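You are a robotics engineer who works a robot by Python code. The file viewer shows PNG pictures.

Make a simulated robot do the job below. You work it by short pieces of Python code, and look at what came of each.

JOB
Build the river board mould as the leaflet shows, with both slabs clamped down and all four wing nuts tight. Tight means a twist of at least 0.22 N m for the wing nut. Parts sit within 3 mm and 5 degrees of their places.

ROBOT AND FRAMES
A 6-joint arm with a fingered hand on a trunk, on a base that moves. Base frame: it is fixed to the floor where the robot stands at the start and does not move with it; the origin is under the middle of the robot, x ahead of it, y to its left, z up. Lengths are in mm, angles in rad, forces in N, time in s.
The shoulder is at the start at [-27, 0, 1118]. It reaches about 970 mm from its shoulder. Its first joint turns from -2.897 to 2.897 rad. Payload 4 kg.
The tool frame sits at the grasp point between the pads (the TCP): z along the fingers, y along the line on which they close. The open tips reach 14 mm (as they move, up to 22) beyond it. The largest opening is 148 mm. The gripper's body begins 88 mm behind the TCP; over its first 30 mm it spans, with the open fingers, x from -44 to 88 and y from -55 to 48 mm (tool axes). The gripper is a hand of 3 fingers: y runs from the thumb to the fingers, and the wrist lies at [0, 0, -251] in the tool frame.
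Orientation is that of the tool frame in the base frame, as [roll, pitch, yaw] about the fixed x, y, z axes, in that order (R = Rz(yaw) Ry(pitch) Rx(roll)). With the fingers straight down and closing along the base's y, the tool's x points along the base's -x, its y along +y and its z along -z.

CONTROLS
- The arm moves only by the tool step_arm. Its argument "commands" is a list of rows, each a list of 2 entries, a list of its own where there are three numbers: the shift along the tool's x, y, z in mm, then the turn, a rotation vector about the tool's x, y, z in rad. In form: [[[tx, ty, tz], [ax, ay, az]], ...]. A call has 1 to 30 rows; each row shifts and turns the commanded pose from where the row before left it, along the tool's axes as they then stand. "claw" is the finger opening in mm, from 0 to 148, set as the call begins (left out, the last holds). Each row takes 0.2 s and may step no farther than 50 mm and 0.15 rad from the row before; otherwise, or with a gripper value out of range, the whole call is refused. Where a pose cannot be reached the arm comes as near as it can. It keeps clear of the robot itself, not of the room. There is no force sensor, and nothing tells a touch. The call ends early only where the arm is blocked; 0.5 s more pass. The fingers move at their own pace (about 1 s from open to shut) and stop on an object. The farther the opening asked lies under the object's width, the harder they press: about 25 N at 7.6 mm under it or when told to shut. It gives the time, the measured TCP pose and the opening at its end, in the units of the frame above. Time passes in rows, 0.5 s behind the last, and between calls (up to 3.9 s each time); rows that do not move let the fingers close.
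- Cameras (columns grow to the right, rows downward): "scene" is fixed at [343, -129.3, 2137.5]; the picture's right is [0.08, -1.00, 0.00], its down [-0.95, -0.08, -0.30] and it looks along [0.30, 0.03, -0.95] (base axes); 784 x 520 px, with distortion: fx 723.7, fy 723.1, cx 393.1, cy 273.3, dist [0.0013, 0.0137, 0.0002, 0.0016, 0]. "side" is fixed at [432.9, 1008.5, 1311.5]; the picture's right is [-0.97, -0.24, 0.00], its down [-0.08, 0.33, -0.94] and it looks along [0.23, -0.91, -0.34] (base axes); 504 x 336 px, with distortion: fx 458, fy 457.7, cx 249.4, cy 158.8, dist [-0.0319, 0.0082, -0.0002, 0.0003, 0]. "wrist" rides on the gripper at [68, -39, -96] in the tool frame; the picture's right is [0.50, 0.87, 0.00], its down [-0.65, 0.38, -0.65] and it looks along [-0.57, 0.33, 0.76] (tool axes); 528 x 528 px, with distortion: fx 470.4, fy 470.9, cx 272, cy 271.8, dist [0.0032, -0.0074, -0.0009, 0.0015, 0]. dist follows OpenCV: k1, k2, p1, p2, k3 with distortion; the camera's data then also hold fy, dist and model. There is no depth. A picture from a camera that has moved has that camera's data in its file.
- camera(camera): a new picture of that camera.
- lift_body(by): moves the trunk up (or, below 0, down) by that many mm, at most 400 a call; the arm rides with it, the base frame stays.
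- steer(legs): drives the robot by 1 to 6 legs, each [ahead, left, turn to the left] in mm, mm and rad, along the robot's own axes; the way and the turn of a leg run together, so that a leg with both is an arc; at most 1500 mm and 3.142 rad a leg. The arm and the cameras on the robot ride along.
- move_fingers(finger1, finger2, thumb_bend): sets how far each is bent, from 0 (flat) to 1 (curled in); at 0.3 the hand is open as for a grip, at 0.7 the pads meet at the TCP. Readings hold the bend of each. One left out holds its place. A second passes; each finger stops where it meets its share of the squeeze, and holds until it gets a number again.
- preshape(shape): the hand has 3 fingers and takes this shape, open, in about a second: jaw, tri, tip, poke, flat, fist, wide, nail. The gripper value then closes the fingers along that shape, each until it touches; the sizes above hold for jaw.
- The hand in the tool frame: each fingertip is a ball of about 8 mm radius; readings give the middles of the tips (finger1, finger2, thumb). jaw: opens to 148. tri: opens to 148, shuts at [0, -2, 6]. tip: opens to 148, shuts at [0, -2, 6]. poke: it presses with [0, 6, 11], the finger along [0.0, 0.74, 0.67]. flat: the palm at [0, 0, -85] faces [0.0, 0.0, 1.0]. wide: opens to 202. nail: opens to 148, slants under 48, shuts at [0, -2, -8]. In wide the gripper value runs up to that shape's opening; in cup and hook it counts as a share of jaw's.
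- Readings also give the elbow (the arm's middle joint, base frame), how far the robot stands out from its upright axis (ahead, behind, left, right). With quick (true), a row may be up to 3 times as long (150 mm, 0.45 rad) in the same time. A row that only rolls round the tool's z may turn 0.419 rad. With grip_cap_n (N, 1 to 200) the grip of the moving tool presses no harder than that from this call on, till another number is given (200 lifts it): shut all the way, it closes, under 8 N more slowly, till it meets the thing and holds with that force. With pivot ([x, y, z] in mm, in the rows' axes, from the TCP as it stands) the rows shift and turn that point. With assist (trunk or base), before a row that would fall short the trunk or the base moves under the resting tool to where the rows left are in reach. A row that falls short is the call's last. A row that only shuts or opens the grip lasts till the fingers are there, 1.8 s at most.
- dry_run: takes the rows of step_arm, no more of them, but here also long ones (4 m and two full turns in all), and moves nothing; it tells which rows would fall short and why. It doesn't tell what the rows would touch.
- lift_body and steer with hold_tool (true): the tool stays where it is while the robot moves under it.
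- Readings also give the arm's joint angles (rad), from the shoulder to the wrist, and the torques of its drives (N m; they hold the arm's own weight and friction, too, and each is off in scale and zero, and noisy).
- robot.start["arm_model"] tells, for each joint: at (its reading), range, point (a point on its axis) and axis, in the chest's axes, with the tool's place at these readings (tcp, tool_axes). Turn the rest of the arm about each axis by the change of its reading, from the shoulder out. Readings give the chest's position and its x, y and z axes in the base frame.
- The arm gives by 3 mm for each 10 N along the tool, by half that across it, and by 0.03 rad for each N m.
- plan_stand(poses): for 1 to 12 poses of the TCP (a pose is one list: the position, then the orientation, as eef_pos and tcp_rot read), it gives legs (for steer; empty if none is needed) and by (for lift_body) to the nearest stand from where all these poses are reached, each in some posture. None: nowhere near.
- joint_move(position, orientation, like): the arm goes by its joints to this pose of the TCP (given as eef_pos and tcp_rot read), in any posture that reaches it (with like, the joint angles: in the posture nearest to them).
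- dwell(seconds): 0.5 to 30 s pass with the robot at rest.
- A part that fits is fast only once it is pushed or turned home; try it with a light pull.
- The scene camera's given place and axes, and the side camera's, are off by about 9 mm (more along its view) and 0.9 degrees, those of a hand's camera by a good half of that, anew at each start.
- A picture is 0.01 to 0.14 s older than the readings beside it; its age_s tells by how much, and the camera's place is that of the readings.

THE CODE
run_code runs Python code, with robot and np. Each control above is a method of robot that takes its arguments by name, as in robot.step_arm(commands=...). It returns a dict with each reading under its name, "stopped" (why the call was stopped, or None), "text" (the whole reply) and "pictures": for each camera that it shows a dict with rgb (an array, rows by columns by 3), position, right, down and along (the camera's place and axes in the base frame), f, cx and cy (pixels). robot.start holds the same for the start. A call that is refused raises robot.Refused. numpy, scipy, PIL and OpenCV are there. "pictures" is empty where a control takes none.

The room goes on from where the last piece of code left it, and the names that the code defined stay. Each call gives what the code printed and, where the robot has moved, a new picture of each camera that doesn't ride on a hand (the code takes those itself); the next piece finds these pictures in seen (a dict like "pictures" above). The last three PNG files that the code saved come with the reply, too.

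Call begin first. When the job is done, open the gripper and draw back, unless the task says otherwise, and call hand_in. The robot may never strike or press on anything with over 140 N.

Request:
begin()

```text
The code runs in /workdir/runs/start0.
time_s: 0.0
eef_pos: [202.4, -368.2, 1119.8]
tcp_rot: [-3.141, 0.001, -3.141]
width: 147.9
shape: jaw
bend: [0.3, 0.3, 0.3]
fingertips: [[70.5, 41.1, 6.4], [-71.6, 41.0, 6.1], [-0.3, -82.1, 6.2]]
joint angles: [1.093, 0.105, 0.0, 1.822, 0.136, 1.152, -2.714]
joint torques: [1.74, -12.67, 0.22, -5.64, 0.0, -0.05, 0.01]
elbow: [59.2, -70.7, 1478.0]
trunk travel left (down, up): [-268.0, 49.0]
robot x, y, heading: [-1.4, 0.8, 0.001]
stands out: [285.0, 283.0, 351.0, 459.0]
chest position: [-56.1, 0.5, 1122.8]
chest axes: [[0.9902, 0.0, -0.1395], [0.0, 1.0, 0.0], [0.1395, 0.0, 0.9902]]
at 0 s; pictures: scene, side
```

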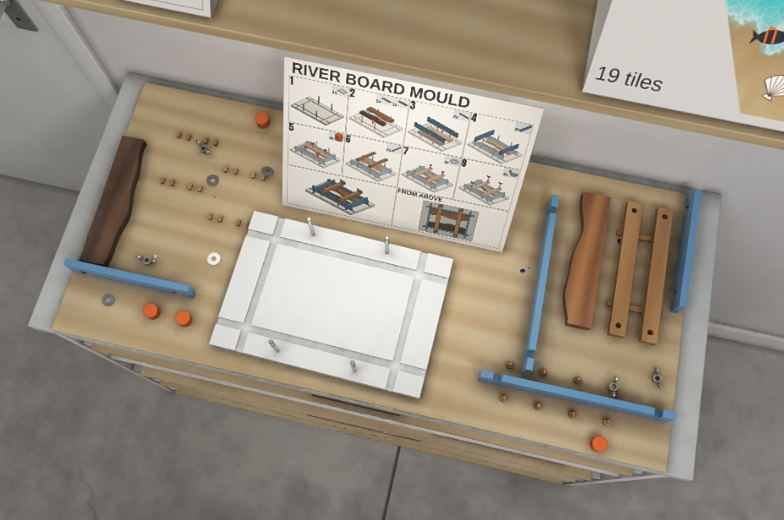

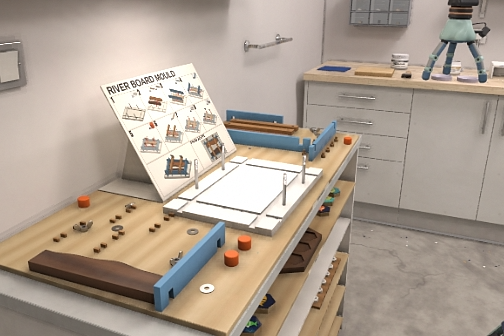

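```python
import cv2, numpy as np, json
from PIL import Image
s=robot.start
for k,v in s.items():
    if k not in('pictures','text'): print(k,v)
for k,p in s['pictures'].items():
    print(k,{a:(b if a!='rgb' else b.shape) for a,b in p.items()})
def save(img,name,scale=1,box=None):
    if box is not None:
        x0,y0,x1,y1=box; img=img[y0:y1,x0:x1]
    if scale!=1: img=cv2.resize(img,None,fx=scale,fy=scale,interpolation=cv2.INTER_CUBIC)
    Image.fromarray(img).save(name)
sc=s['pictures']['scene']['rgb']
save(sc,'a.png',5,(270,50,555,260))
save(sc,'b.png',4,(30,70,300,350))
save(sc,'c.png',4,(460,170,740,480))
```

```text
stopped None
time_s 0.0
eef_pos [202.4, -368.2, 1119.8]
tcp_rot [-3.141, 0.001, -3.141]
width 147.9
shape jaw
bend [0.3, 0.3, 0.3]
fingertips [[70.5, 41.1, 6.4], [-71.6, 41.0, 6.1], [-0.3, -82.1, 6.2]]
joint angles [1.093, 0.105, 0.0, 1.822, 0.136, 1.152, -2.714]
joint torques [1.74, -12.67, 0.22, -5.64, 0.0, -0.05, 0.01]
elbow [59.2, -70.7, 1478.0]
trunk travel left (down, up) [-268.0, 49.0]
robot x, y, heading [-1.4, 0.8, 0.001]
stands out [285.0, 283.0, 351.0, 459.0]
chest position [-56.1, 0.5, 1122.8]
chest axes [[0.9902, 0.0, -0.1395], [0.0, 1.0, 0.0], [0.1395, 0.0, 0.9902]]
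arm_model {'at': [1.09188, 0.10559, 0.0, 1.82247, 0.13666, 1.15192, -2.71469], 'range': [[-2.86234, 2.86234], [-1.46608, 2.05949], [0.0, 0.0], [0.03491, 2.56563], [-2.86234, 2.86234], [-2.00713, 2.00713], [-3.00197, 3.00197]], 'point': [[30.0, 0.0, -167.5], [30.0, 0.0, 0.0], [35.5, -10.5, 111.7], [65.6, -68.6, 368.3], [119.5, -172.3, 365.3], [220.9, -367.7, 283.1], [230.8, -367.7, 213.8]], 'axis': [[0.0, 0.0, -1.0], [0.8875, 0.4608, 0.0], [0.0, 0.0, 0.0], [0.8875, 0.4608, 0.0], [0.4318, -0.8315, -0.3496], [0.9012, 0.4143, 0.1276], [0.1402, -0.0001, -0.9901]], 'slides': [False, False, False, False, False, False, False], 'tcp': [256.1, -367.7, 34.9], 'tool_axes': [[-0.9901, -0.0003, -0.1402], [-0.0003, 1.0, -0.0001], [0.1402, -0.0001, -0.9901]]}
scene {'position': array([ 343. , -129.3, 2137.5]), 'right': array([ 0.0846, -0.9964,  0.    ]), 'down': array([-0.9496, -0.0806, -0.3028]), 'along': array([ 0.3017,  0.0256, -0.953 ]), 'f': 723.7, 'cx': 393.1, 'cy': 273.3, 'fy': 723.1, 'dist': array([0.0013, 0.0137, 0.0002, 0.0016, 0.    ]), 'model': 'radial', 'age_s': 0.08, 'rgb': (520, 784, 3)}
wrist {'position': array([ 134.8, -407.9, 1217.7]), 'right': array([-0.5005,  0.8658, -0.0012]), 'down': array([0.6546, 0.3793, 0.654 ]), 'along': array([ 0.5666,  0.3266, -0.7565]), 'f': 470.4, 'cx': 272.0, 'cy': 271.8, 'fy': 470.9, 'dist': array([ 0.0032, -0.0074, -0.0009,  0.0015,  0.    ]), 'model': 'radial', 'age_s': 0.092, 'rgb': (528, 528, 3)}
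side {'position': array([ 432.9, 1008.5, 1311.5]), 'right': array([-0.9711, -0.2388,  0.    ]), 'down': array([-0.08  ,  0.3254, -0.9422]), 'along': array([ 0.225 , -0.9149, -0.3351]), 'f': 458.0, 'cx': 249.4, 'cy': 158.8, 'fy': 457.7, 'dist': array([-0.0319,  0.0082, -0.0002,  0.0003,  0.    ]), 'model': 'radial', 'age_s': 0.09, 'rgb': (336, 504, 3)}
at 0 s; pictures: a.png, b.png, c.png
```

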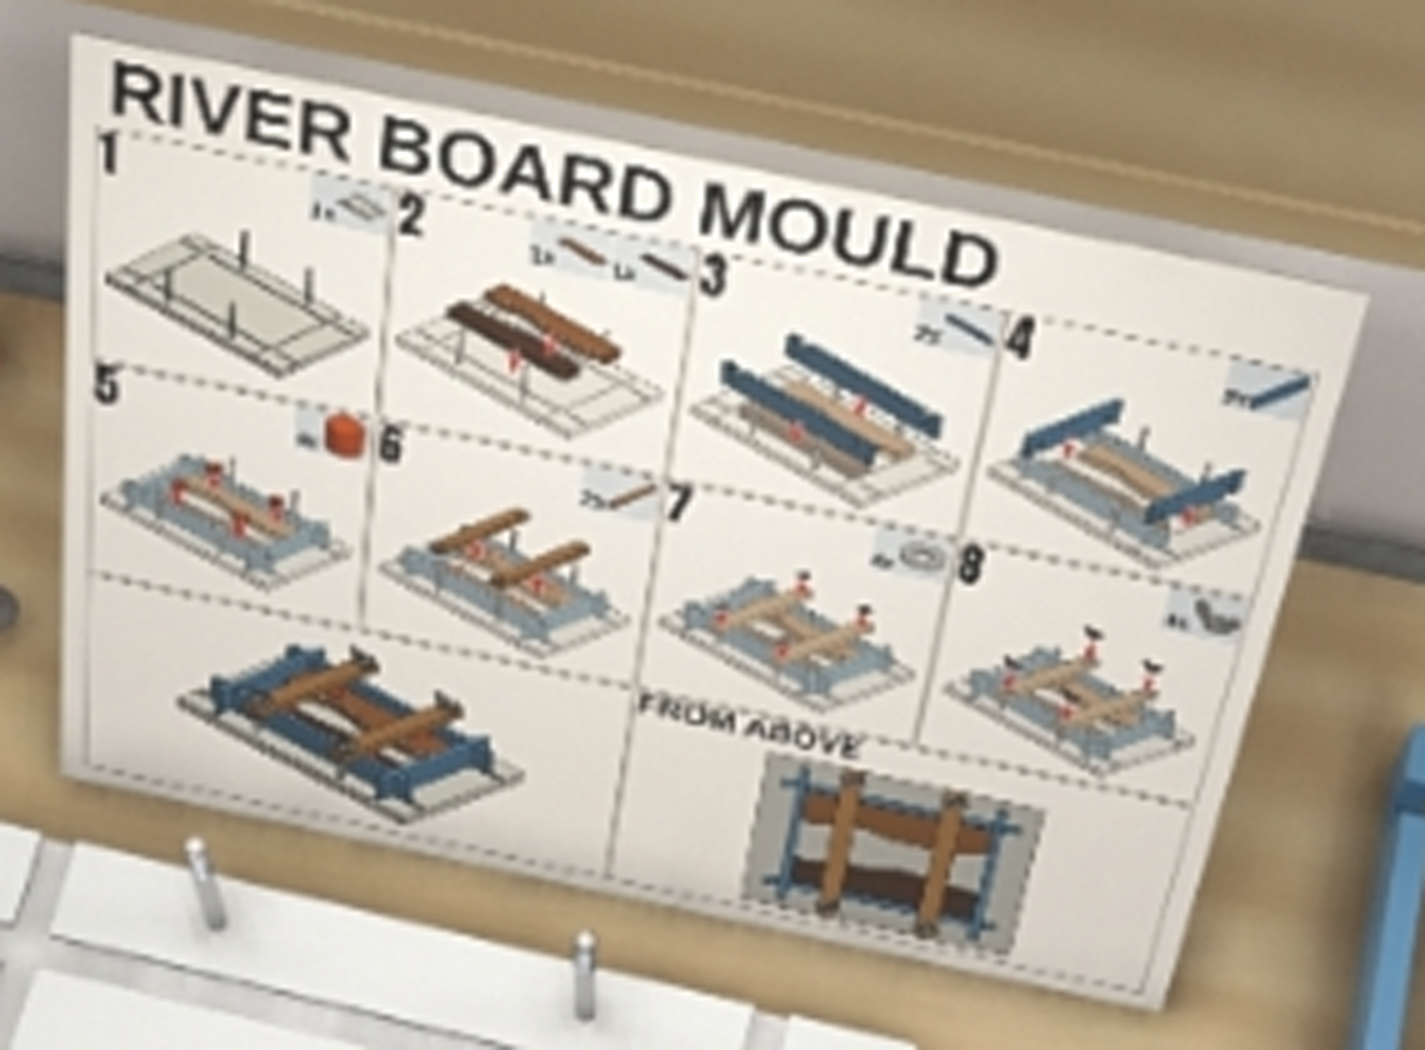

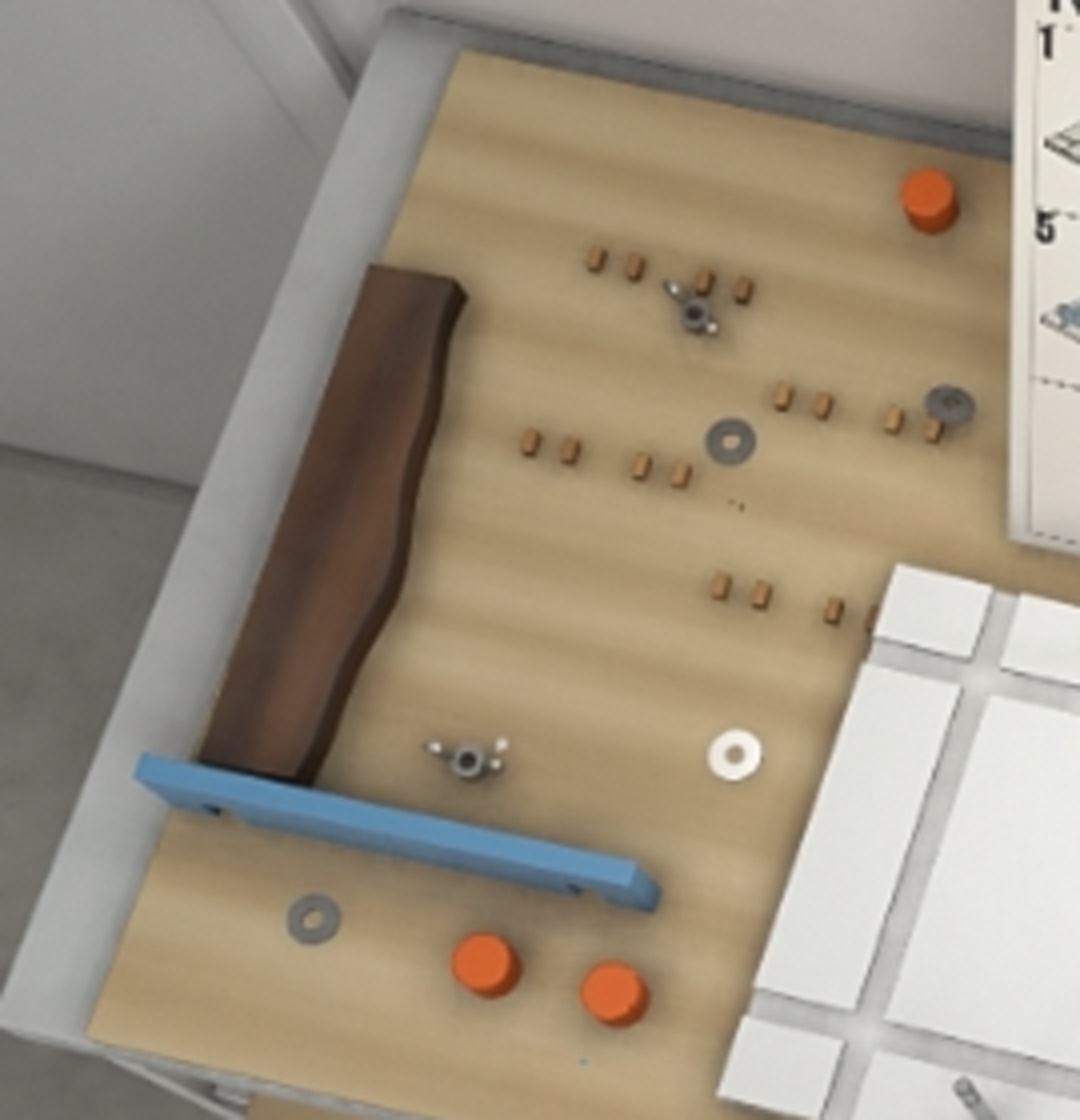

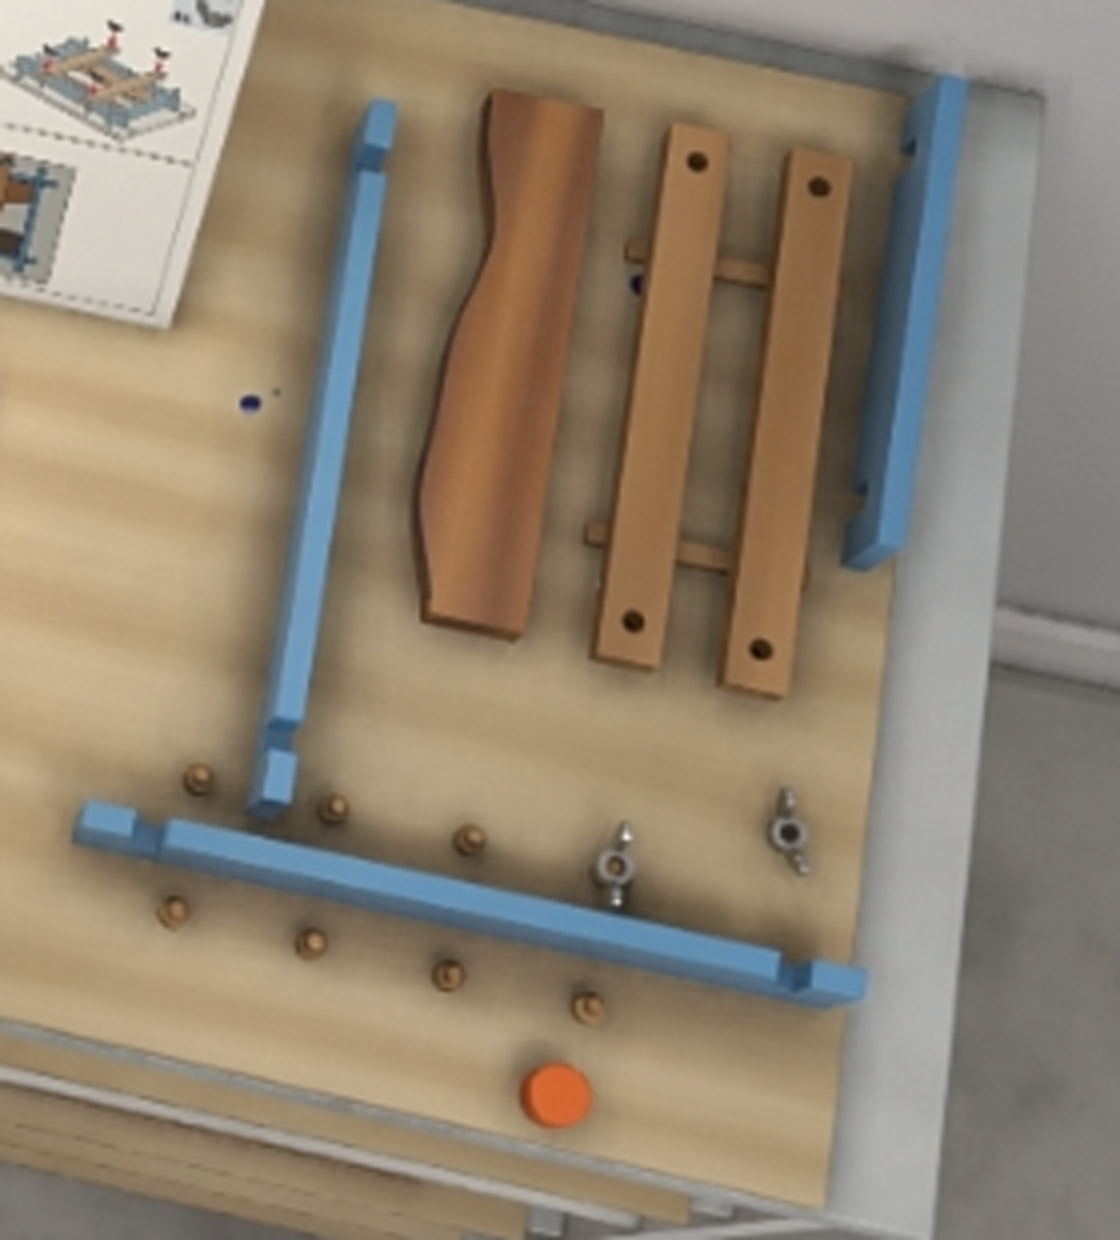

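```python
from scipy.spatial.transform import Rotation as Rot
np.set_printoptions(precision=3,suppress=True,linewidth=150)
def K_of(p): return np.array([[p['f'],0,p['cx']],[0,p.get('fy',p['f']),p['cy']],[0,0,1.]])
def Rc_of(p):
    R=np.array([p['right'],p['down'],p['along']],float).T
    u,_,vt=np.linalg.svd(R); return u@vt
def ray(p,uv):
    n=cv2.undistortPoints(np.array([[uv]],float),K_of(p),np.array(p['dist'],float))[0,0]
    d=Rc_of(p)@np.array([n[0],n[1],1.]); return np.array(p['position'],float),d/np.linalg.norm(d)
def onz(p,uv,z):
    o,d=ray(p,uv); return o+d*(z-o[2])/d[2]
def proj(p,X):
    X=np.atleast_2d(np.array(X,float))
    Xc=(X-np.array(p['position']))@Rc_of(p)
    uv,_=cv2.projectPoints(Xc,np.zeros(3),np.zeros(3),K_of(p),np.array(p['dist'],float))
    return uv[:,0,:]
def tri(obs):
    A=np.zeros((3,3));b=np.zeros(3);rs=[]
    for p,uv in obs:
        o,d=ray(p,uv);M=np.eye(3)-np.outer(d,d);A+=M;b+=M@o;rs.append((o,M))
    X=np.linalg.solve(A,b)
    return X,[round(float(np.linalg.norm(M@(X-o))),2) for o,M in rs]
S0=s['pictures']['scene'];D0=s['pictures']['side']
for a,b in [((262,118),(83,199)),((151,310),(231,256)),((183,317),(244,241)),((213,259),(193,231)),((108,299),(207,289)),((599,443),(348,138))]:
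    print(tri([(S0,a),(D0,b)]))
save(s['pictures']['wrist']['rgb'],'a.png',2)
save(D0['rgb'],'b.png',3)
```

```text
(array([1029.643,  184.202,  882.229]), [6.13, 6.13])
(array([634.207, 332.214, 878.628]), [1.48, 1.48])
(array([626.14 , 273.023, 877.175]), [1.91, 1.91])
(array([741.96 , 239.67 , 866.131]), [2.94, 2.94])
(array([650.435, 418.566, 866.456]), [1.92, 1.92])
(array([ 466.283, -470.555,  871.454]), [4.31, 4.31])
at 0 s; pictures: a.png, b.png
```

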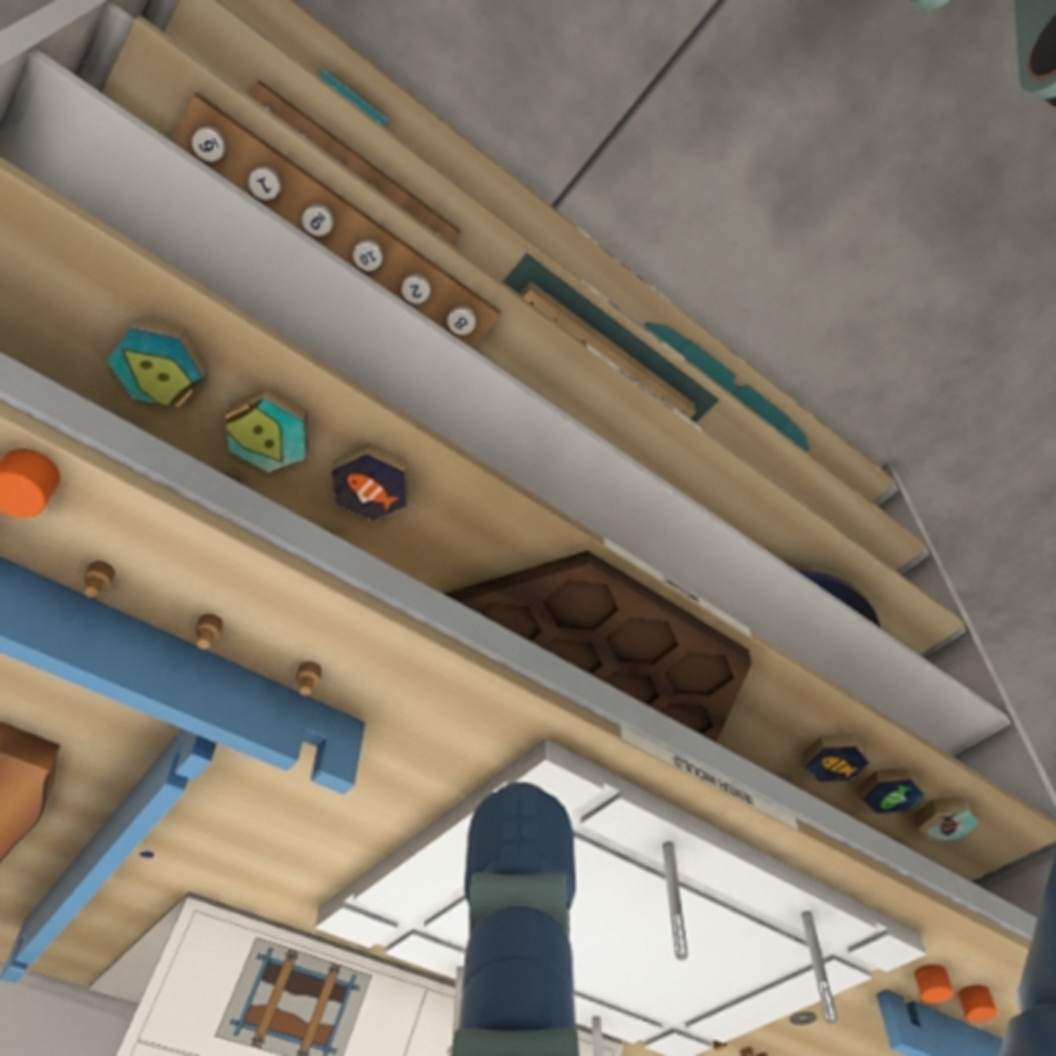

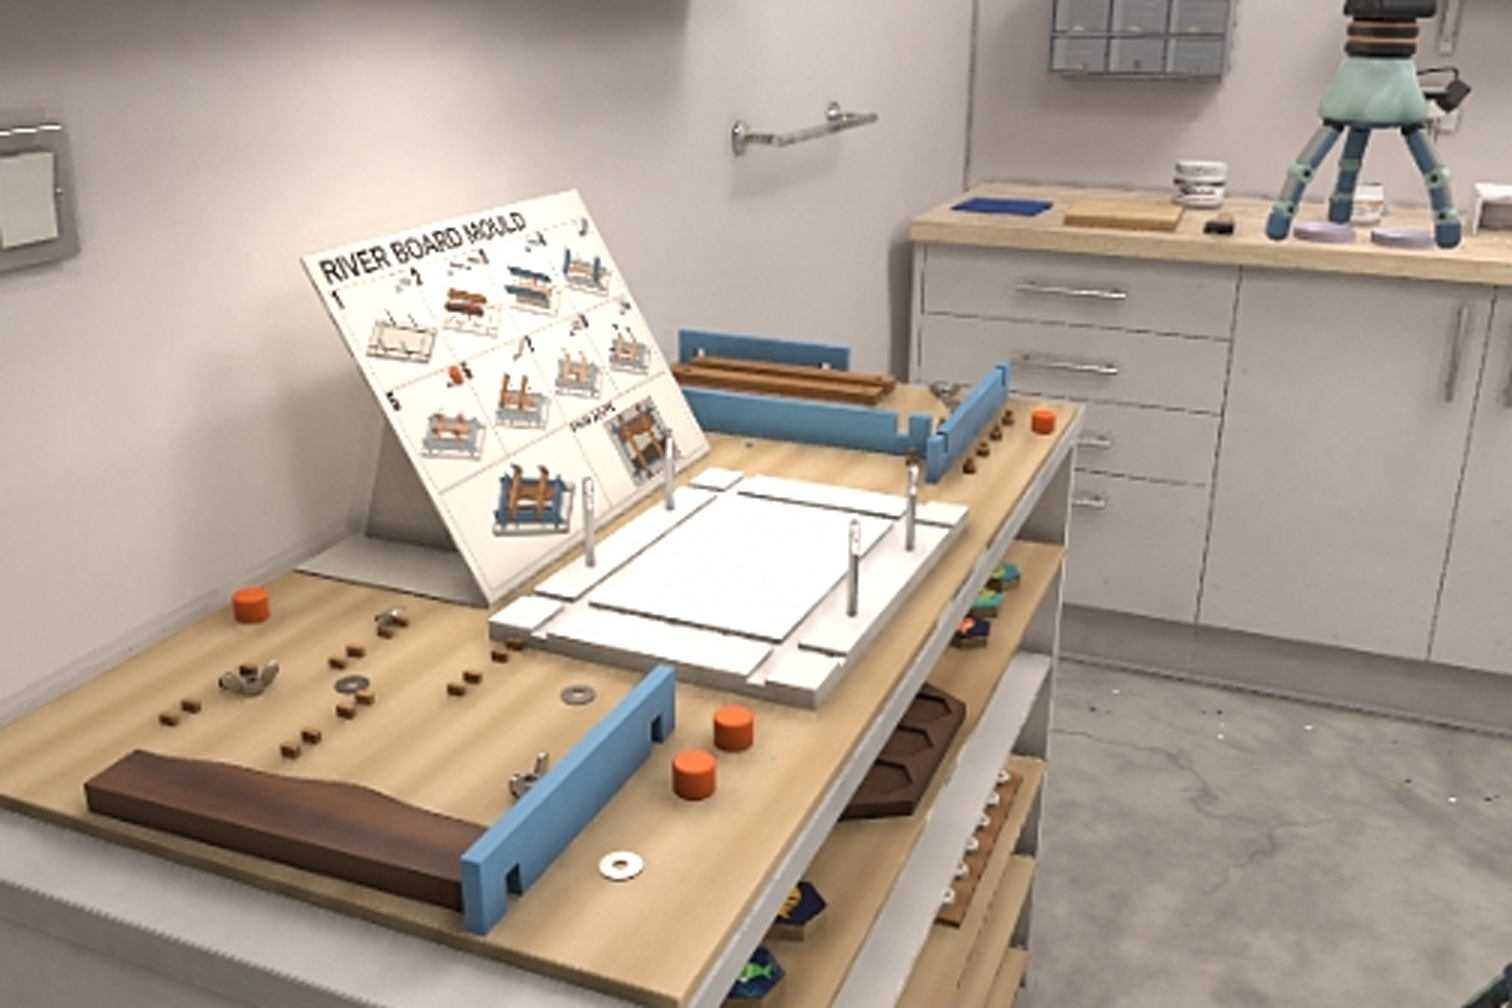

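```python
def ortho(p,z,x0,x1,y0,y1,res=1.0,grid=50,img=None,lab=True):
    # picture: up = +x, left = +y
    xs=np.arange(x1,x0,-res);ys=np.arange(y1,y0,-res)
    X,Y=np.meshgrid(xs,ys,indexing='ij')
    P=np.stack([X,Y,np.full_like(X,z)],-1).reshape(-1,3)
    uv=projf(p,P).reshape(len(xs),len(ys),2).astype(np.float32)
    im=cv2.remap(p['rgb'] if img is None else img,uv[...,0],uv[...,1],cv2.INTER_CUBIC)
    im=np.ascontiguousarray(im)
    if grid:
        for x in np.arange(np.ceil(x0/grid)*grid,x1,grid):
            r=int(round((x1-x)/res))
            cv2.putText(im,str(int(x)),(2,r+4),0,0.4,(255,255,0),1)
            for y in np.arange(np.ceil(y0/grid)*grid,y1,grid):
                c=int(round((y1-y)/res)); cv2.drawMarker(im,(c,r),(0,255,0),0,5,1)
        for y in np.arange(np.ceil(y0/grid)*grid,y1,grid):
            c=int(round((y1-y)/res)); cv2.putText(im,str(int(y)),(c-12,12),0,0.4,(255,255,0),1)
    return im
def projf(p,X):
    Xc=(np.atleast_2d(X)-np.array(p['position']))@Rc_of(p)
    z=np.where(Xc[:,2]>1,Xc[:,2],np.nan)
    x=Xc[:,0]/z;y=Xc[:,1]/z;k1,k2,p1,p2,k3=p['dist'];r2=x*x+y*y
    rad=1+k1*r2+k2*r2*r2+k3*r2**3
    xd=x*rad+2*p1*x*y+p2*(r2+2*x*x);yd=y*rad+p1*(r2+2*y*y)+2*p2*x*y
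    uv=np.stack([p['f']*xd+p['cx'],p.get('fy',p['f'])*yd+p['cy']],-1)
    uv[~(r2<3)]=-1e4
    return uv
save(ortho(S0,860,350,1200,-750,650,1.0),'a.png')
for n,uv in dict(FL=(53,330),FR=(667,471),BL=(146,83),BR=(688,194),bFL=(210,344),bFR=(421,396),bBL=(254,211),bBR=(453,258)).items(): print(n,onz(S0,uv,860 if n[0]!='b' else 878))
print(tri([(S0,(285,57)),(D0,(100.5,85.5))]),tri([(S0,(543,109)),(D0,(192,63))]),tri([(S0,(282,205)),(D0,(164,201))]),tri([(S0,(503,251)),(D0,(237,152))]))
print(tri([(S0,(309,219)),(D0,(196,159.5))]),tri([(S0,(387,237)),(D0,(223,144))]),tri([(S0,(271,341)),(D0,(284.7,173.5))]))
```

```text
FL [588.177 509.105 860.   ]
FR [ 435.046 -588.552  860.   ]
BL [1107.872  437.567  860.   ]
BR [ 954.155 -643.876  860.   ]
bFL [583.201 216.879 878.   ]
bFR [ 523.422 -162.432  878.   ]
bBL [842.101 175.412 878.   ]
bBR [ 780.476 -202.641  878.   ]
(array([1006.446,  100.161, 1127.49 ]), [7.0, 7.0]) (array([ 946.51 , -316.602, 1123.915]), [8.43, 8.43]) (array([857.213, 124.906, 869.076]), [4.83, 4.83]) (array([ 801.873, -297.498,  854.536]), [8.13, 8.13])
(array([800.579,  57.398, 952.012]), [5.02, 5.02]) (array([778.291, -82.222, 948.894]), [6.3, 6.3]) (array([580.924,  95.785, 950.544]), [2.11, 2.11])
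at 0 s; pictures: a.png
```

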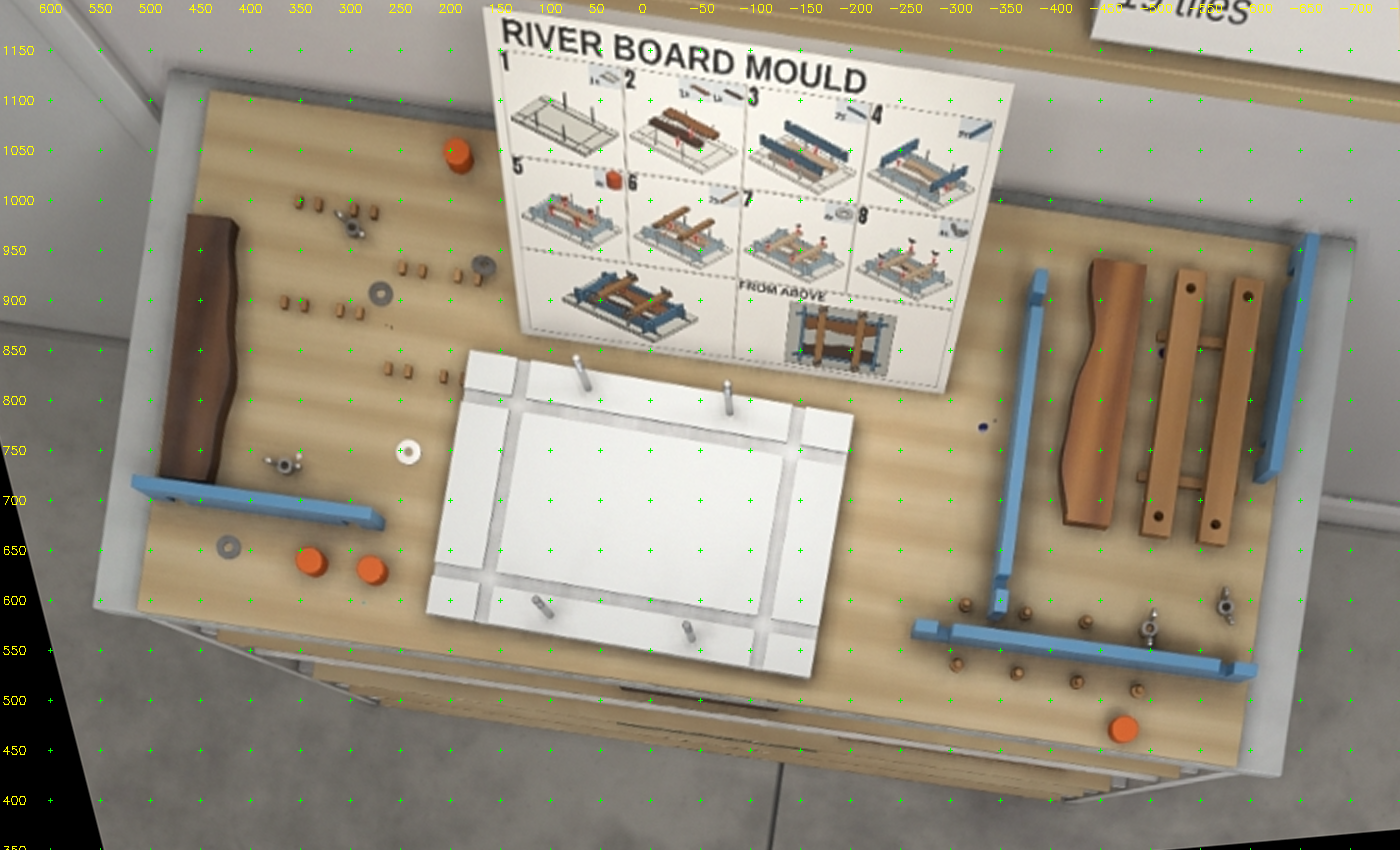

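```python
import pickle,os
ST={'r':robot.start}
def upd(r):
    if 'eef_pos' in r: ST['r']=r
    if r.get('stopped'): print('STOPPED:',r['stopped'])
    return r
def pose(r=None):
    r=r or ST['r']; return np.array(r['eef_pos'],float),Rot.from_euler('xyz',r['tcp_rot']).as_matrix()
def Rz(a): return Rot.from_euler('z',a,degrees=True).as_matrix()
def Rax(ax,a): ax=np.array(ax,float); return Rot.from_rotvec(ax/np.linalg.norm(ax)*np.radians(a)).as_matrix()
def Rd(psi): return Rz(psi)@np.diag([-1.,1,-1])
def eul(R): return Rot.from_matrix(R).as_euler('xyz').tolist()
def psi_of(R): return np.degrees(np.arctan2(-R[0,1],R[1,1]))
def mkrows(p0,R0,p1,R1,step=40,astep=0.12,rv=None):
    if rv is None: rv=Rot.from_matrix(R0.T@R1).as_rotvec()
    n=int(max(1,np.ceil(np.linalg.norm(p1-p0)/step),np.ceil(np.linalg.norm(rv)/astep)))
    rows=[];R=R0;d=(p1-p0)/n;dR=Rot.from_rotvec(rv/n).as_matrix()
    for i in range(n):
        rows.append([(R.T@d).tolist(),(rv/n).tolist()]);R=R@dR
    return rows
def info(r=None):
    r=r or ST['r'];p,R=pose(r)
    print('t',r['time_s'],'p',p,'psi %.1f'%psi_of(R),'z',R[:,2],'w',r['width'],'q',r['joint angles'],'base',r['robot x, y, heading'],'trunk',r['trunk travel left (down, up)'])
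def runrows(rows,**kw):
    r=None
    for i in range(0,len(rows),30):
        r=upd(robot.step_arm(commands=rows[i:i+30],**kw))
        if r.get('stopped'): break
    return r
def goto(p1=None,R1=None,step=40,astep=0.12,rv=None,**kw):
    p0,R0=pose()
    p1=p0 if p1 is None else np.array(p1,float); R1=R0 if R1 is None else R1
    return runrows(mkrows(p0,R0,p1,R1,step,astep,rv),**kw)
PICS=[]
def shot(cam='wrist'):
    r=robot.camera(camera=cam); p=dict(r['pictures'][cam])
    if 'eef_pos' in r: upd(r)
    p['tp'],p['tR']=pose(); p['cam']=cam; p['r']={k:v for k,v in ST['r'].items() if k not in('pictures',)}
    p['id']=len(PICS);PICS.append(p); return p
def show(p,name='a.png',scale=2,box=None,flip=False):
    im=p['rgb']
    save(im[::-1,::-1].copy() if flip else im,name,scale,box)
r=robot.camera(camera='wrist'); print(r['text'], r.keys())
p0,R0=pose()
R1=Rax([0,1,0],-40)@Rd(-30)
print(robot.dry_run(commands=mkrows(p0,R0,np.array([350,-250,1200.]),R1))['text'])
```

```text
taken dict_keys(['stopped', 'text', 'taken', 'pictures'])
every row is in reach
fingertips at the last pose, as now bent (base frame): [[322.0, -179.0, 1170.0], [417.0, -250.0, 1249.0], [322.0, -321.0, 1170.0]]
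at 0 s; pictures: scene, side
```

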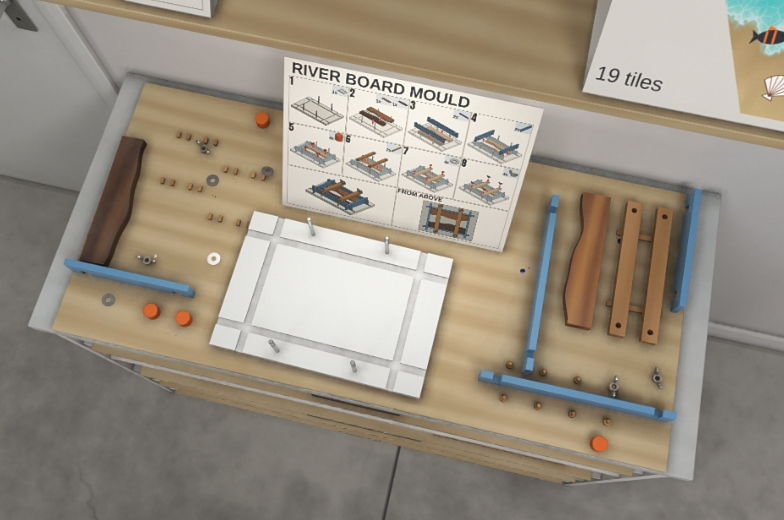

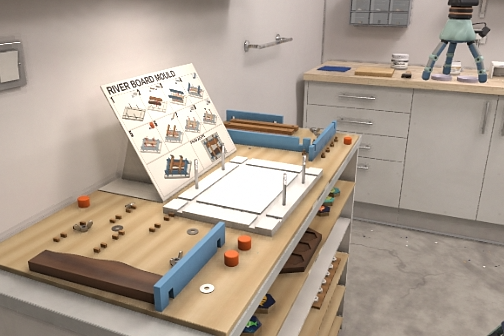

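```python
R1=Rax([0,1,0],-50)@Rd(-30)
r=goto([380,-250,1220.],R1); info(); print(r['text'])
p=shot(); show(p,flip=True); print({k:v for k,v in p.items() if k not in('rgb','r')})
```

```text
t 2.3 p [ 380.1 -249.4 1221.7] psi -20.6 z [ 0.762 -0.004 -0.647] w 147.9 q [0.956, -0.19, 0.0, 2.108, 1.119, 0.873, -2.62] base [-1.4, 0.8, 0.001] trunk [-268.0, 49.0]
time_s: 2.3
eef_pos: [380.1, -249.4, 1221.7]
tcp_rot: [2.613, 0.723, 2.413]
width: 147.9
shape: jaw
bend: [0.3, 0.3, 0.3]
fingertips: [[70.5, 41.1, 6.4], [-71.6, 41.0, 6.1], [-0.3, -82.1, 6.2]]
joint angles: [0.956, -0.19, 0.0, 2.108, 1.119, 0.873, -2.62]
joint torques: [1.24, -6.86, 0.42, -6.12, 0.67, 0.06, 0.03]
elbow: [8.3, 23.8, 1493.2]
joints allow a turn about the tool's z of: [5.585, -0.349]
trunk travel left (down, up): [-268.0, 49.0]
robot x, y, heading: [-1.4, 0.8, 0.001]
stands out: [448.0, 283.0, 351.0, 332.0]
chest position: [-56.1, 0.4, 1122.8]
chest axes: [[0.9902, 0.0, -0.1395], [0.0, 1.0, 0.0001], [0.1395, -0.0001, 0.9902]]
{'position': array([ 256.9, -250.5, 1222.7]), 'right': array([ 0.   ,  1.   , -0.003]), 'down': array([-0.009,  0.003,  1.   ]), 'along': array([ 1.   , -0.   ,  0.009]), 'f': 470.4, 'cx': 272.0, 'cy': 271.8, 'fy': 470.9, 'dist': array([ 0.003, -0.007, -0.001,  0.002,  0.   ]), 'model': 'radial', 'age_s': 0.085, 'tp': array([ 380.1, -249.4, 1221.7]), 'tR': array([[-0.559,  0.326,  0.762],
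       [ 0.499,  0.866, -0.004],
       [-0.662,  0.378, -0.647]]), 'cam': 'wrist', 'id': 0}
at 2 s; pictures: scene, side, a.png
```

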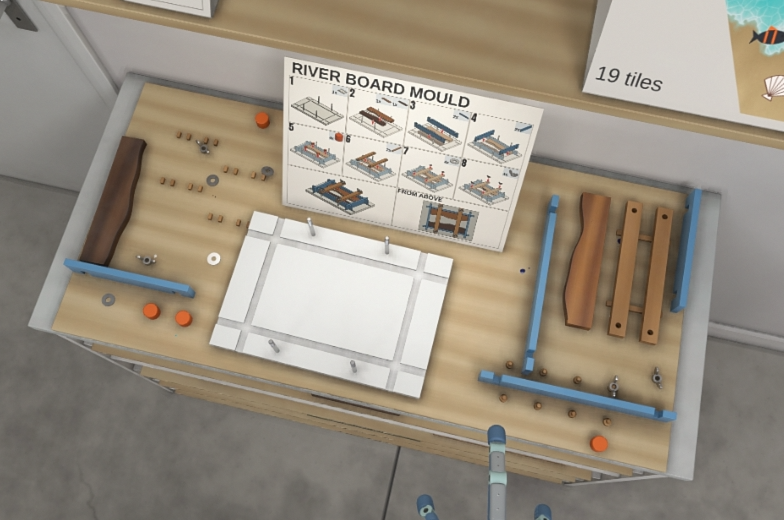

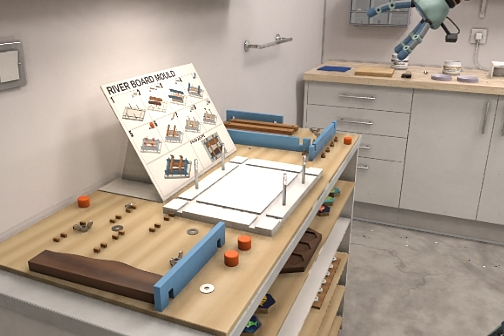

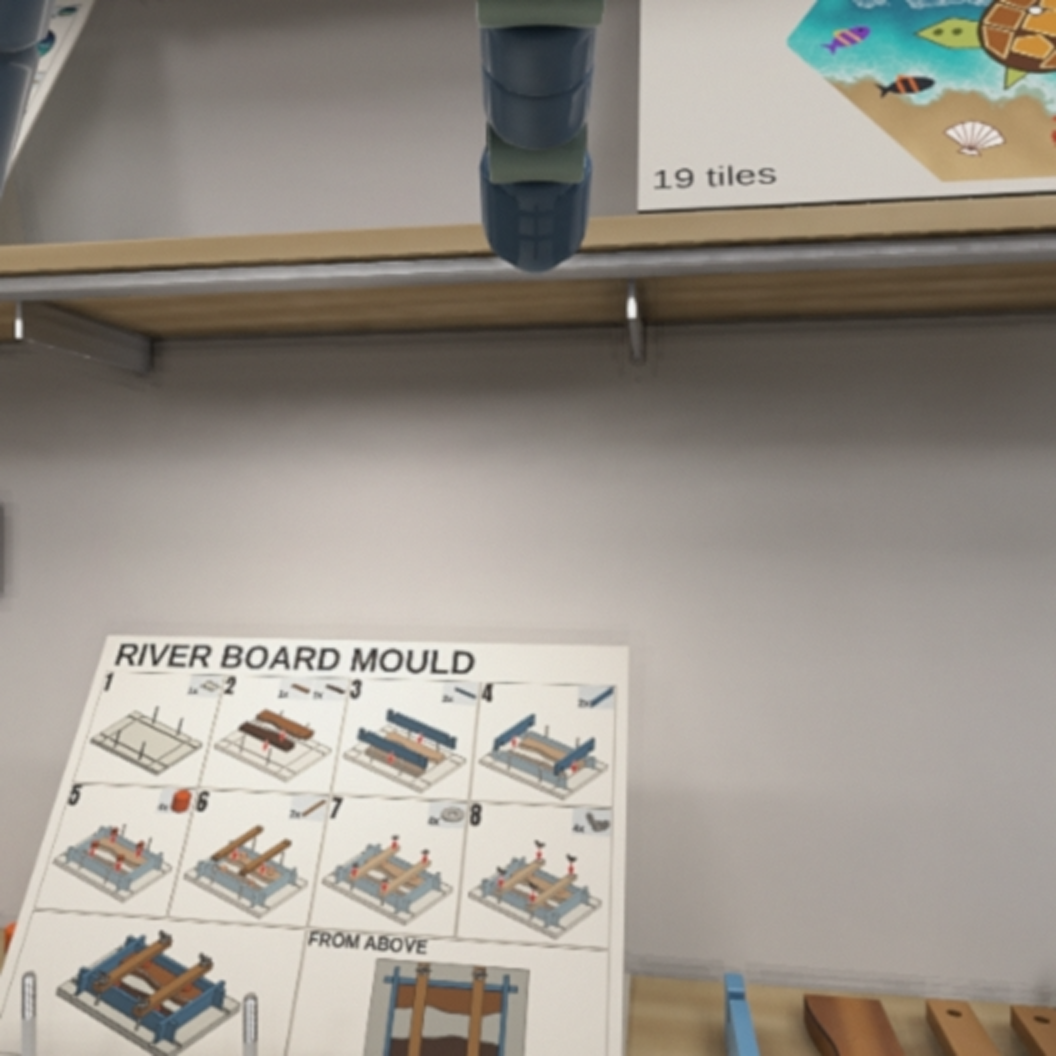

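```python
print(tri([(S0,(583,91)),(p,(207.5,422))]))
print(tri([(S0,(285,57)),(D0,(100.5,85.5)),(p,(527-53,527-317.5))]),tri([(S0,(543,109)),(D0,(192,63)),(p,(527-314,527-323))]))
goto([330,-200,1220.],Rd(-60)); info()
r=upd(robot.steer(legs=[[0,0,-0.14],[160,0,0]])); print(r['text'])
```

```text
(array([ 812.847, -317.959, 1404.53 ]), [8.83, 8.83])
(array([1013.757,   88.061, 1126.243]), [15.35, 7.62, 14.29]) (array([ 948.249, -326.688, 1125.133]), [13.58, 8.5, 11.98])
t 3.1 p [ 370.2 -241.  1220.1] psi -28.6 z [ 0.664 -0.033 -0.747] w 147.9 q [0.89, -0.22, 0.0, 2.056, 0.86, 0.853, -2.272] base [-1.4, 0.8, 0.001] trunk [-268.0, 49.0]
time_s: 5.6
eef_pos: [492.6, -311.9, 1221.0]
tcp_rot: [2.691, 0.592, 2.24]
width: 147.9
shape: jaw
bend: [0.3, 0.3, 0.3]
fingertips: [[70.5, 41.1, 6.4], [-71.6, 41.0, 6.1], [-0.3, -82.1, 6.2]]
joint angles: [0.89, -0.218, 0.0, 2.056, 0.859, 0.855, -2.272]
joint torques: [0.83, -7.07, 0.41, -7.0, 0.53, -0.16, 0.08]
elbow: [162.1, 9.6, 1489.3]
trunk travel left (down, up): [-268.0, 49.0]
robot x, y, heading: [164.9, -22.6, -0.138]
stands out: [447.0, 283.0, 351.0, 320.0]
chest position: [104.1, -15.5, 1121.8]
chest axes: [[0.9806, -0.1377, -0.1392], [0.139, 0.9903, 0.0], [0.1378, -0.0193, 0.9903]]
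at 6 s; pictures: scene, side
```

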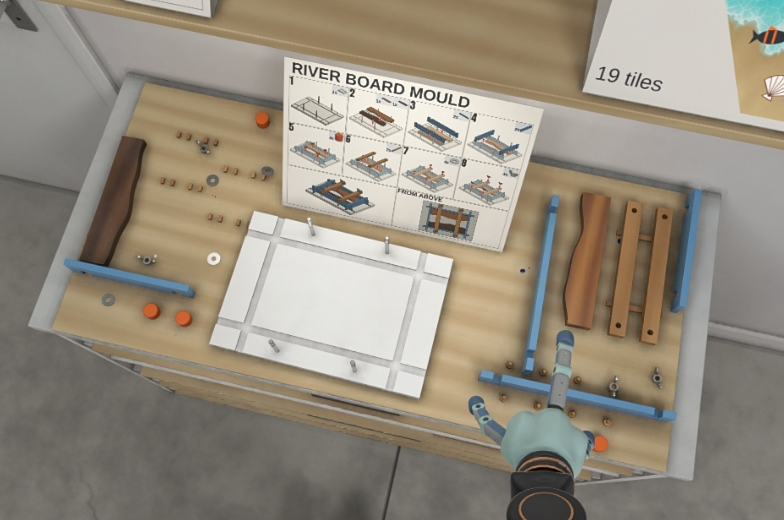

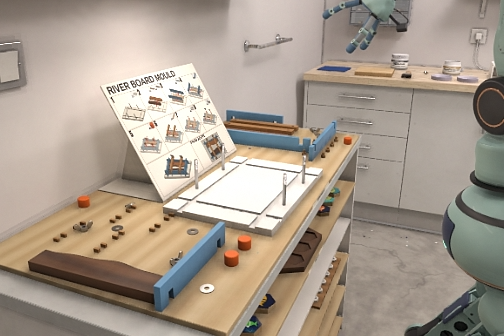

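```python
def goto(p1=None,R1=None,step=40,astep=0.12,rv=None,quiet=False,**kw):
    p0,R0=pose()
    p1=p0 if p1 is None else np.array(p1,float); R1=R0 if R1 is None else R1
    r=runrows(mkrows(p0,R0,p1,R1,step,astep,rv),**kw)
    p,R=pose(); e=p-p1; a=np.degrees(Rot.from_matrix(R@R1.T).as_rotvec())
    if (np.linalg.norm(e)>4 or np.linalg.norm(a)>1.5) and not quiet: print('OFF by',e,a,'|',[l for l in r['text'].split('\n') if not any(l.startswith(k) for k in KNOWN)])
    return r
KNOWN=['time_s','eef_pos','tcp_rot','width','shape','bend','fingertips','joint angles','joint torques','elbow','trunk travel','robot x','stands out','chest','joints allow']
def dry(p1,R1,p0=None,R0=None):
    a,b=pose(); 
    t=robot.dry_run(commands=mkrows(a,b,np.array(p1,float),R1,150,0.4))['text']; return t
w=PICS[0]
CT=w['tR'].T@(w['position']-w['tp']); CR=w['tR'].T@Rc_of(w); print(CT,CR)
def lookpose(target,dist,heading,pitch):
    # camera upside down, looking along heading, pitch below the horizontal
    R=Rz(heading)@Rax([0,1,0],pitch-49.2)@Rd(-30)
    al=R@CR[:,2]; c=np.array(target,float)-al*dist
    return c-R@CT,R
def tips(p,R): return p+np.array(ST['r']['fingertips'])@R.T
pp,RR=lookpose([850,-190,920],270,-8,36); print(pp,tips(pp,RR)); print(dry(pp,RR))
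pp2,RR2=lookpose([880,20,920],270,-8,36); print(pp2,tips(pp2,RR2)); print(dry(pp2,RR2))
```

```text
[ 67.714 -40.737 -94.529] [[ 0.501 -0.655 -0.566]
 [ 0.865  0.378  0.329]
 [-0.002 -0.655  0.756]]
[ 731.121 -172.462 1004.384] [[ 703.376  -97.023  988.904]
 [ 812.005 -184.125 1017.286]
 [ 683.28  -237.689  989.033]]
every row is in reach
fingertips at the last pose, as now bent (base frame): [[703.0, -98.0, 988.0], [812.0, -185.0, 1016.0], [683.0, -238.0, 988.0]]
[ 761.121   37.538 1004.384] [[ 733.376  112.977  988.904]
 [ 842.005   25.875 1017.286]
 [ 713.28   -27.689  989.033]]
would fall short: row 1, 2, 3, 4 (row 1: the arm would meet the robot's body; short by 123.0 mm and 0.122 rad; another posture of the arm reaches the last pose; with assist the robot looks for a place from which the rows are in reach)
fingertips at the last pose, as now bent (base frame): [[733.0, 112.0, 988.0], [842.0, 25.0, 1016.0], [713.0, -28.0, 988.0]]
at 6 s; pictures: scene, side
```

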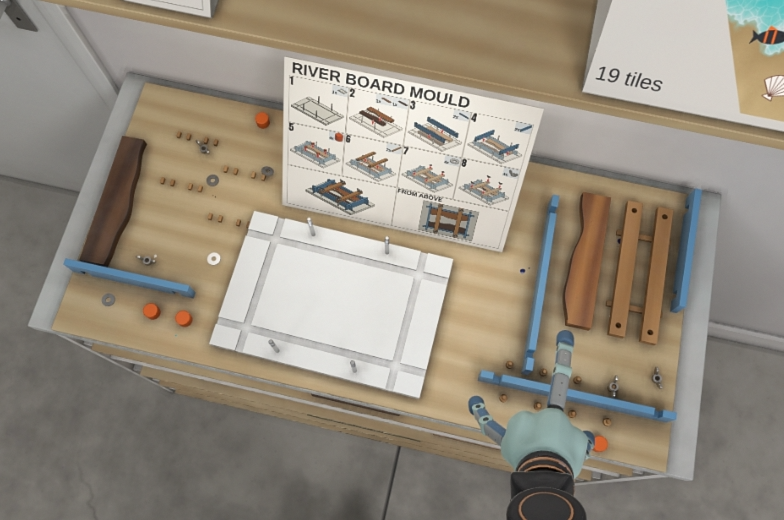

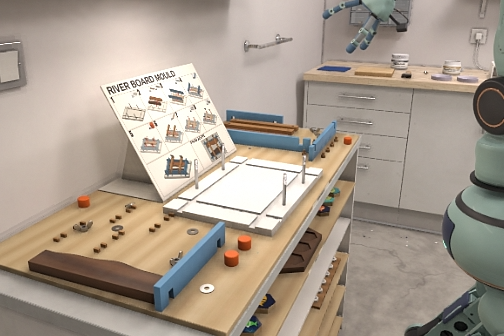

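```python
goto(pp,RR); info()
p=shot(); show(p,flip=True,scale=2.5)
```

```text
t 7.9 p [ 733.1 -171.5 1003.8] psi -37.5 z [ 0.228 -0.036 -0.973] w 147.9 q [0.126, 0.483, 0.0, 1.511, 0.063, 0.78, -1.206] base [165.2, -22.6, -0.138] trunk [-268.0, 49.0]
at 8 s; pictures: scene, side, a.png
```

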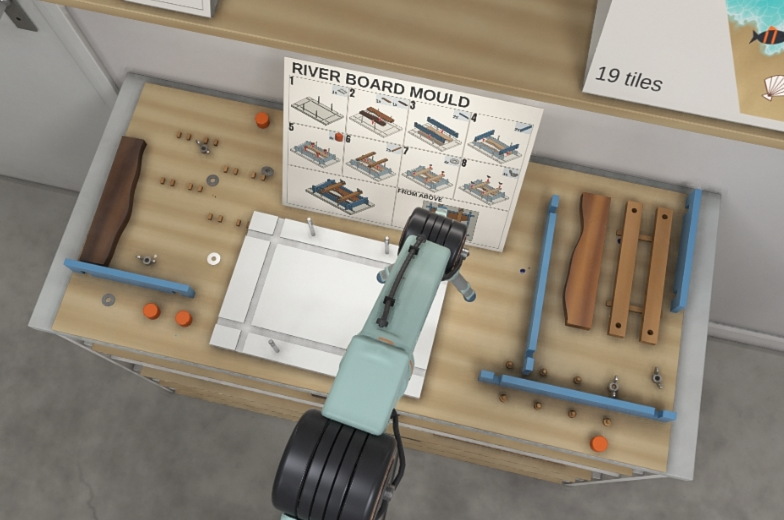

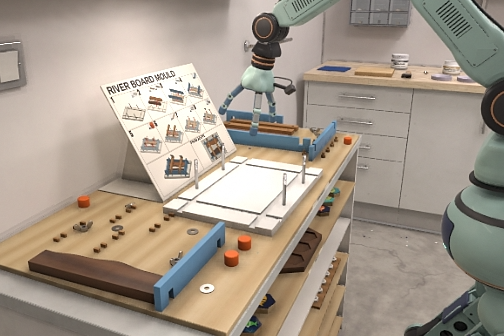

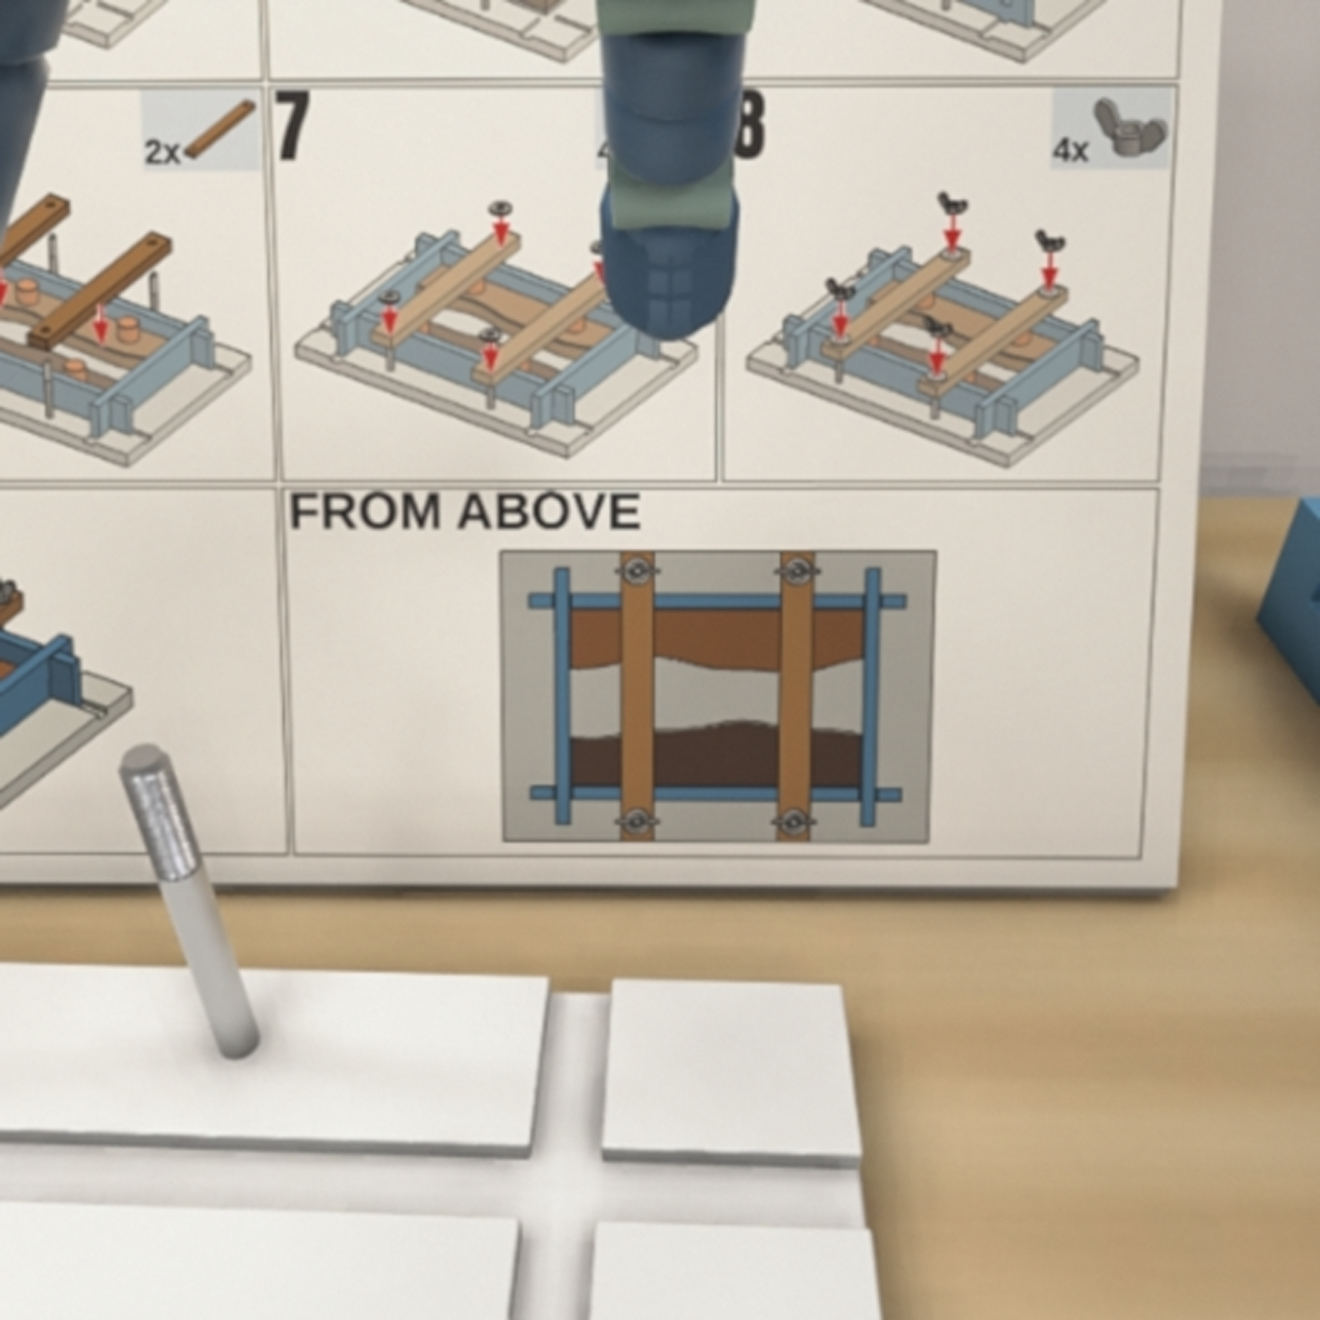

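```python
ps=[]
for tg in ([895,20,975],[945,5,1060],[915,-190,1060]):
    pp,RR=lookpose(tg,255,-8,32); print(pp,tips(pp,RR).round(0).tolist())
    goto(pp,RR); ps.append(shot())
for p,n in zip(ps,'abc'): show(p,n+'.png',flip=True,scale=2.5)
```

```text
[ 783.195   36.578 1042.866] [[757.0, 112.0, 1025.0], [863.0, 25.0, 1061.0], [737.0, -29.0, 1025.0]]
[ 833.195   21.578 1127.866] [[807.0, 97.0, 1110.0], [913.0, 10.0, 1146.0], [787.0, -44.0, 1110.0]]
[ 803.195 -173.422 1127.866] [[777.0, -98.0, 1110.0], [883.0, -185.0, 1146.0], [757.0, -239.0, 1110.0]]
at 12 s; pictures: scene, side, a.png, b.png, c.png
```

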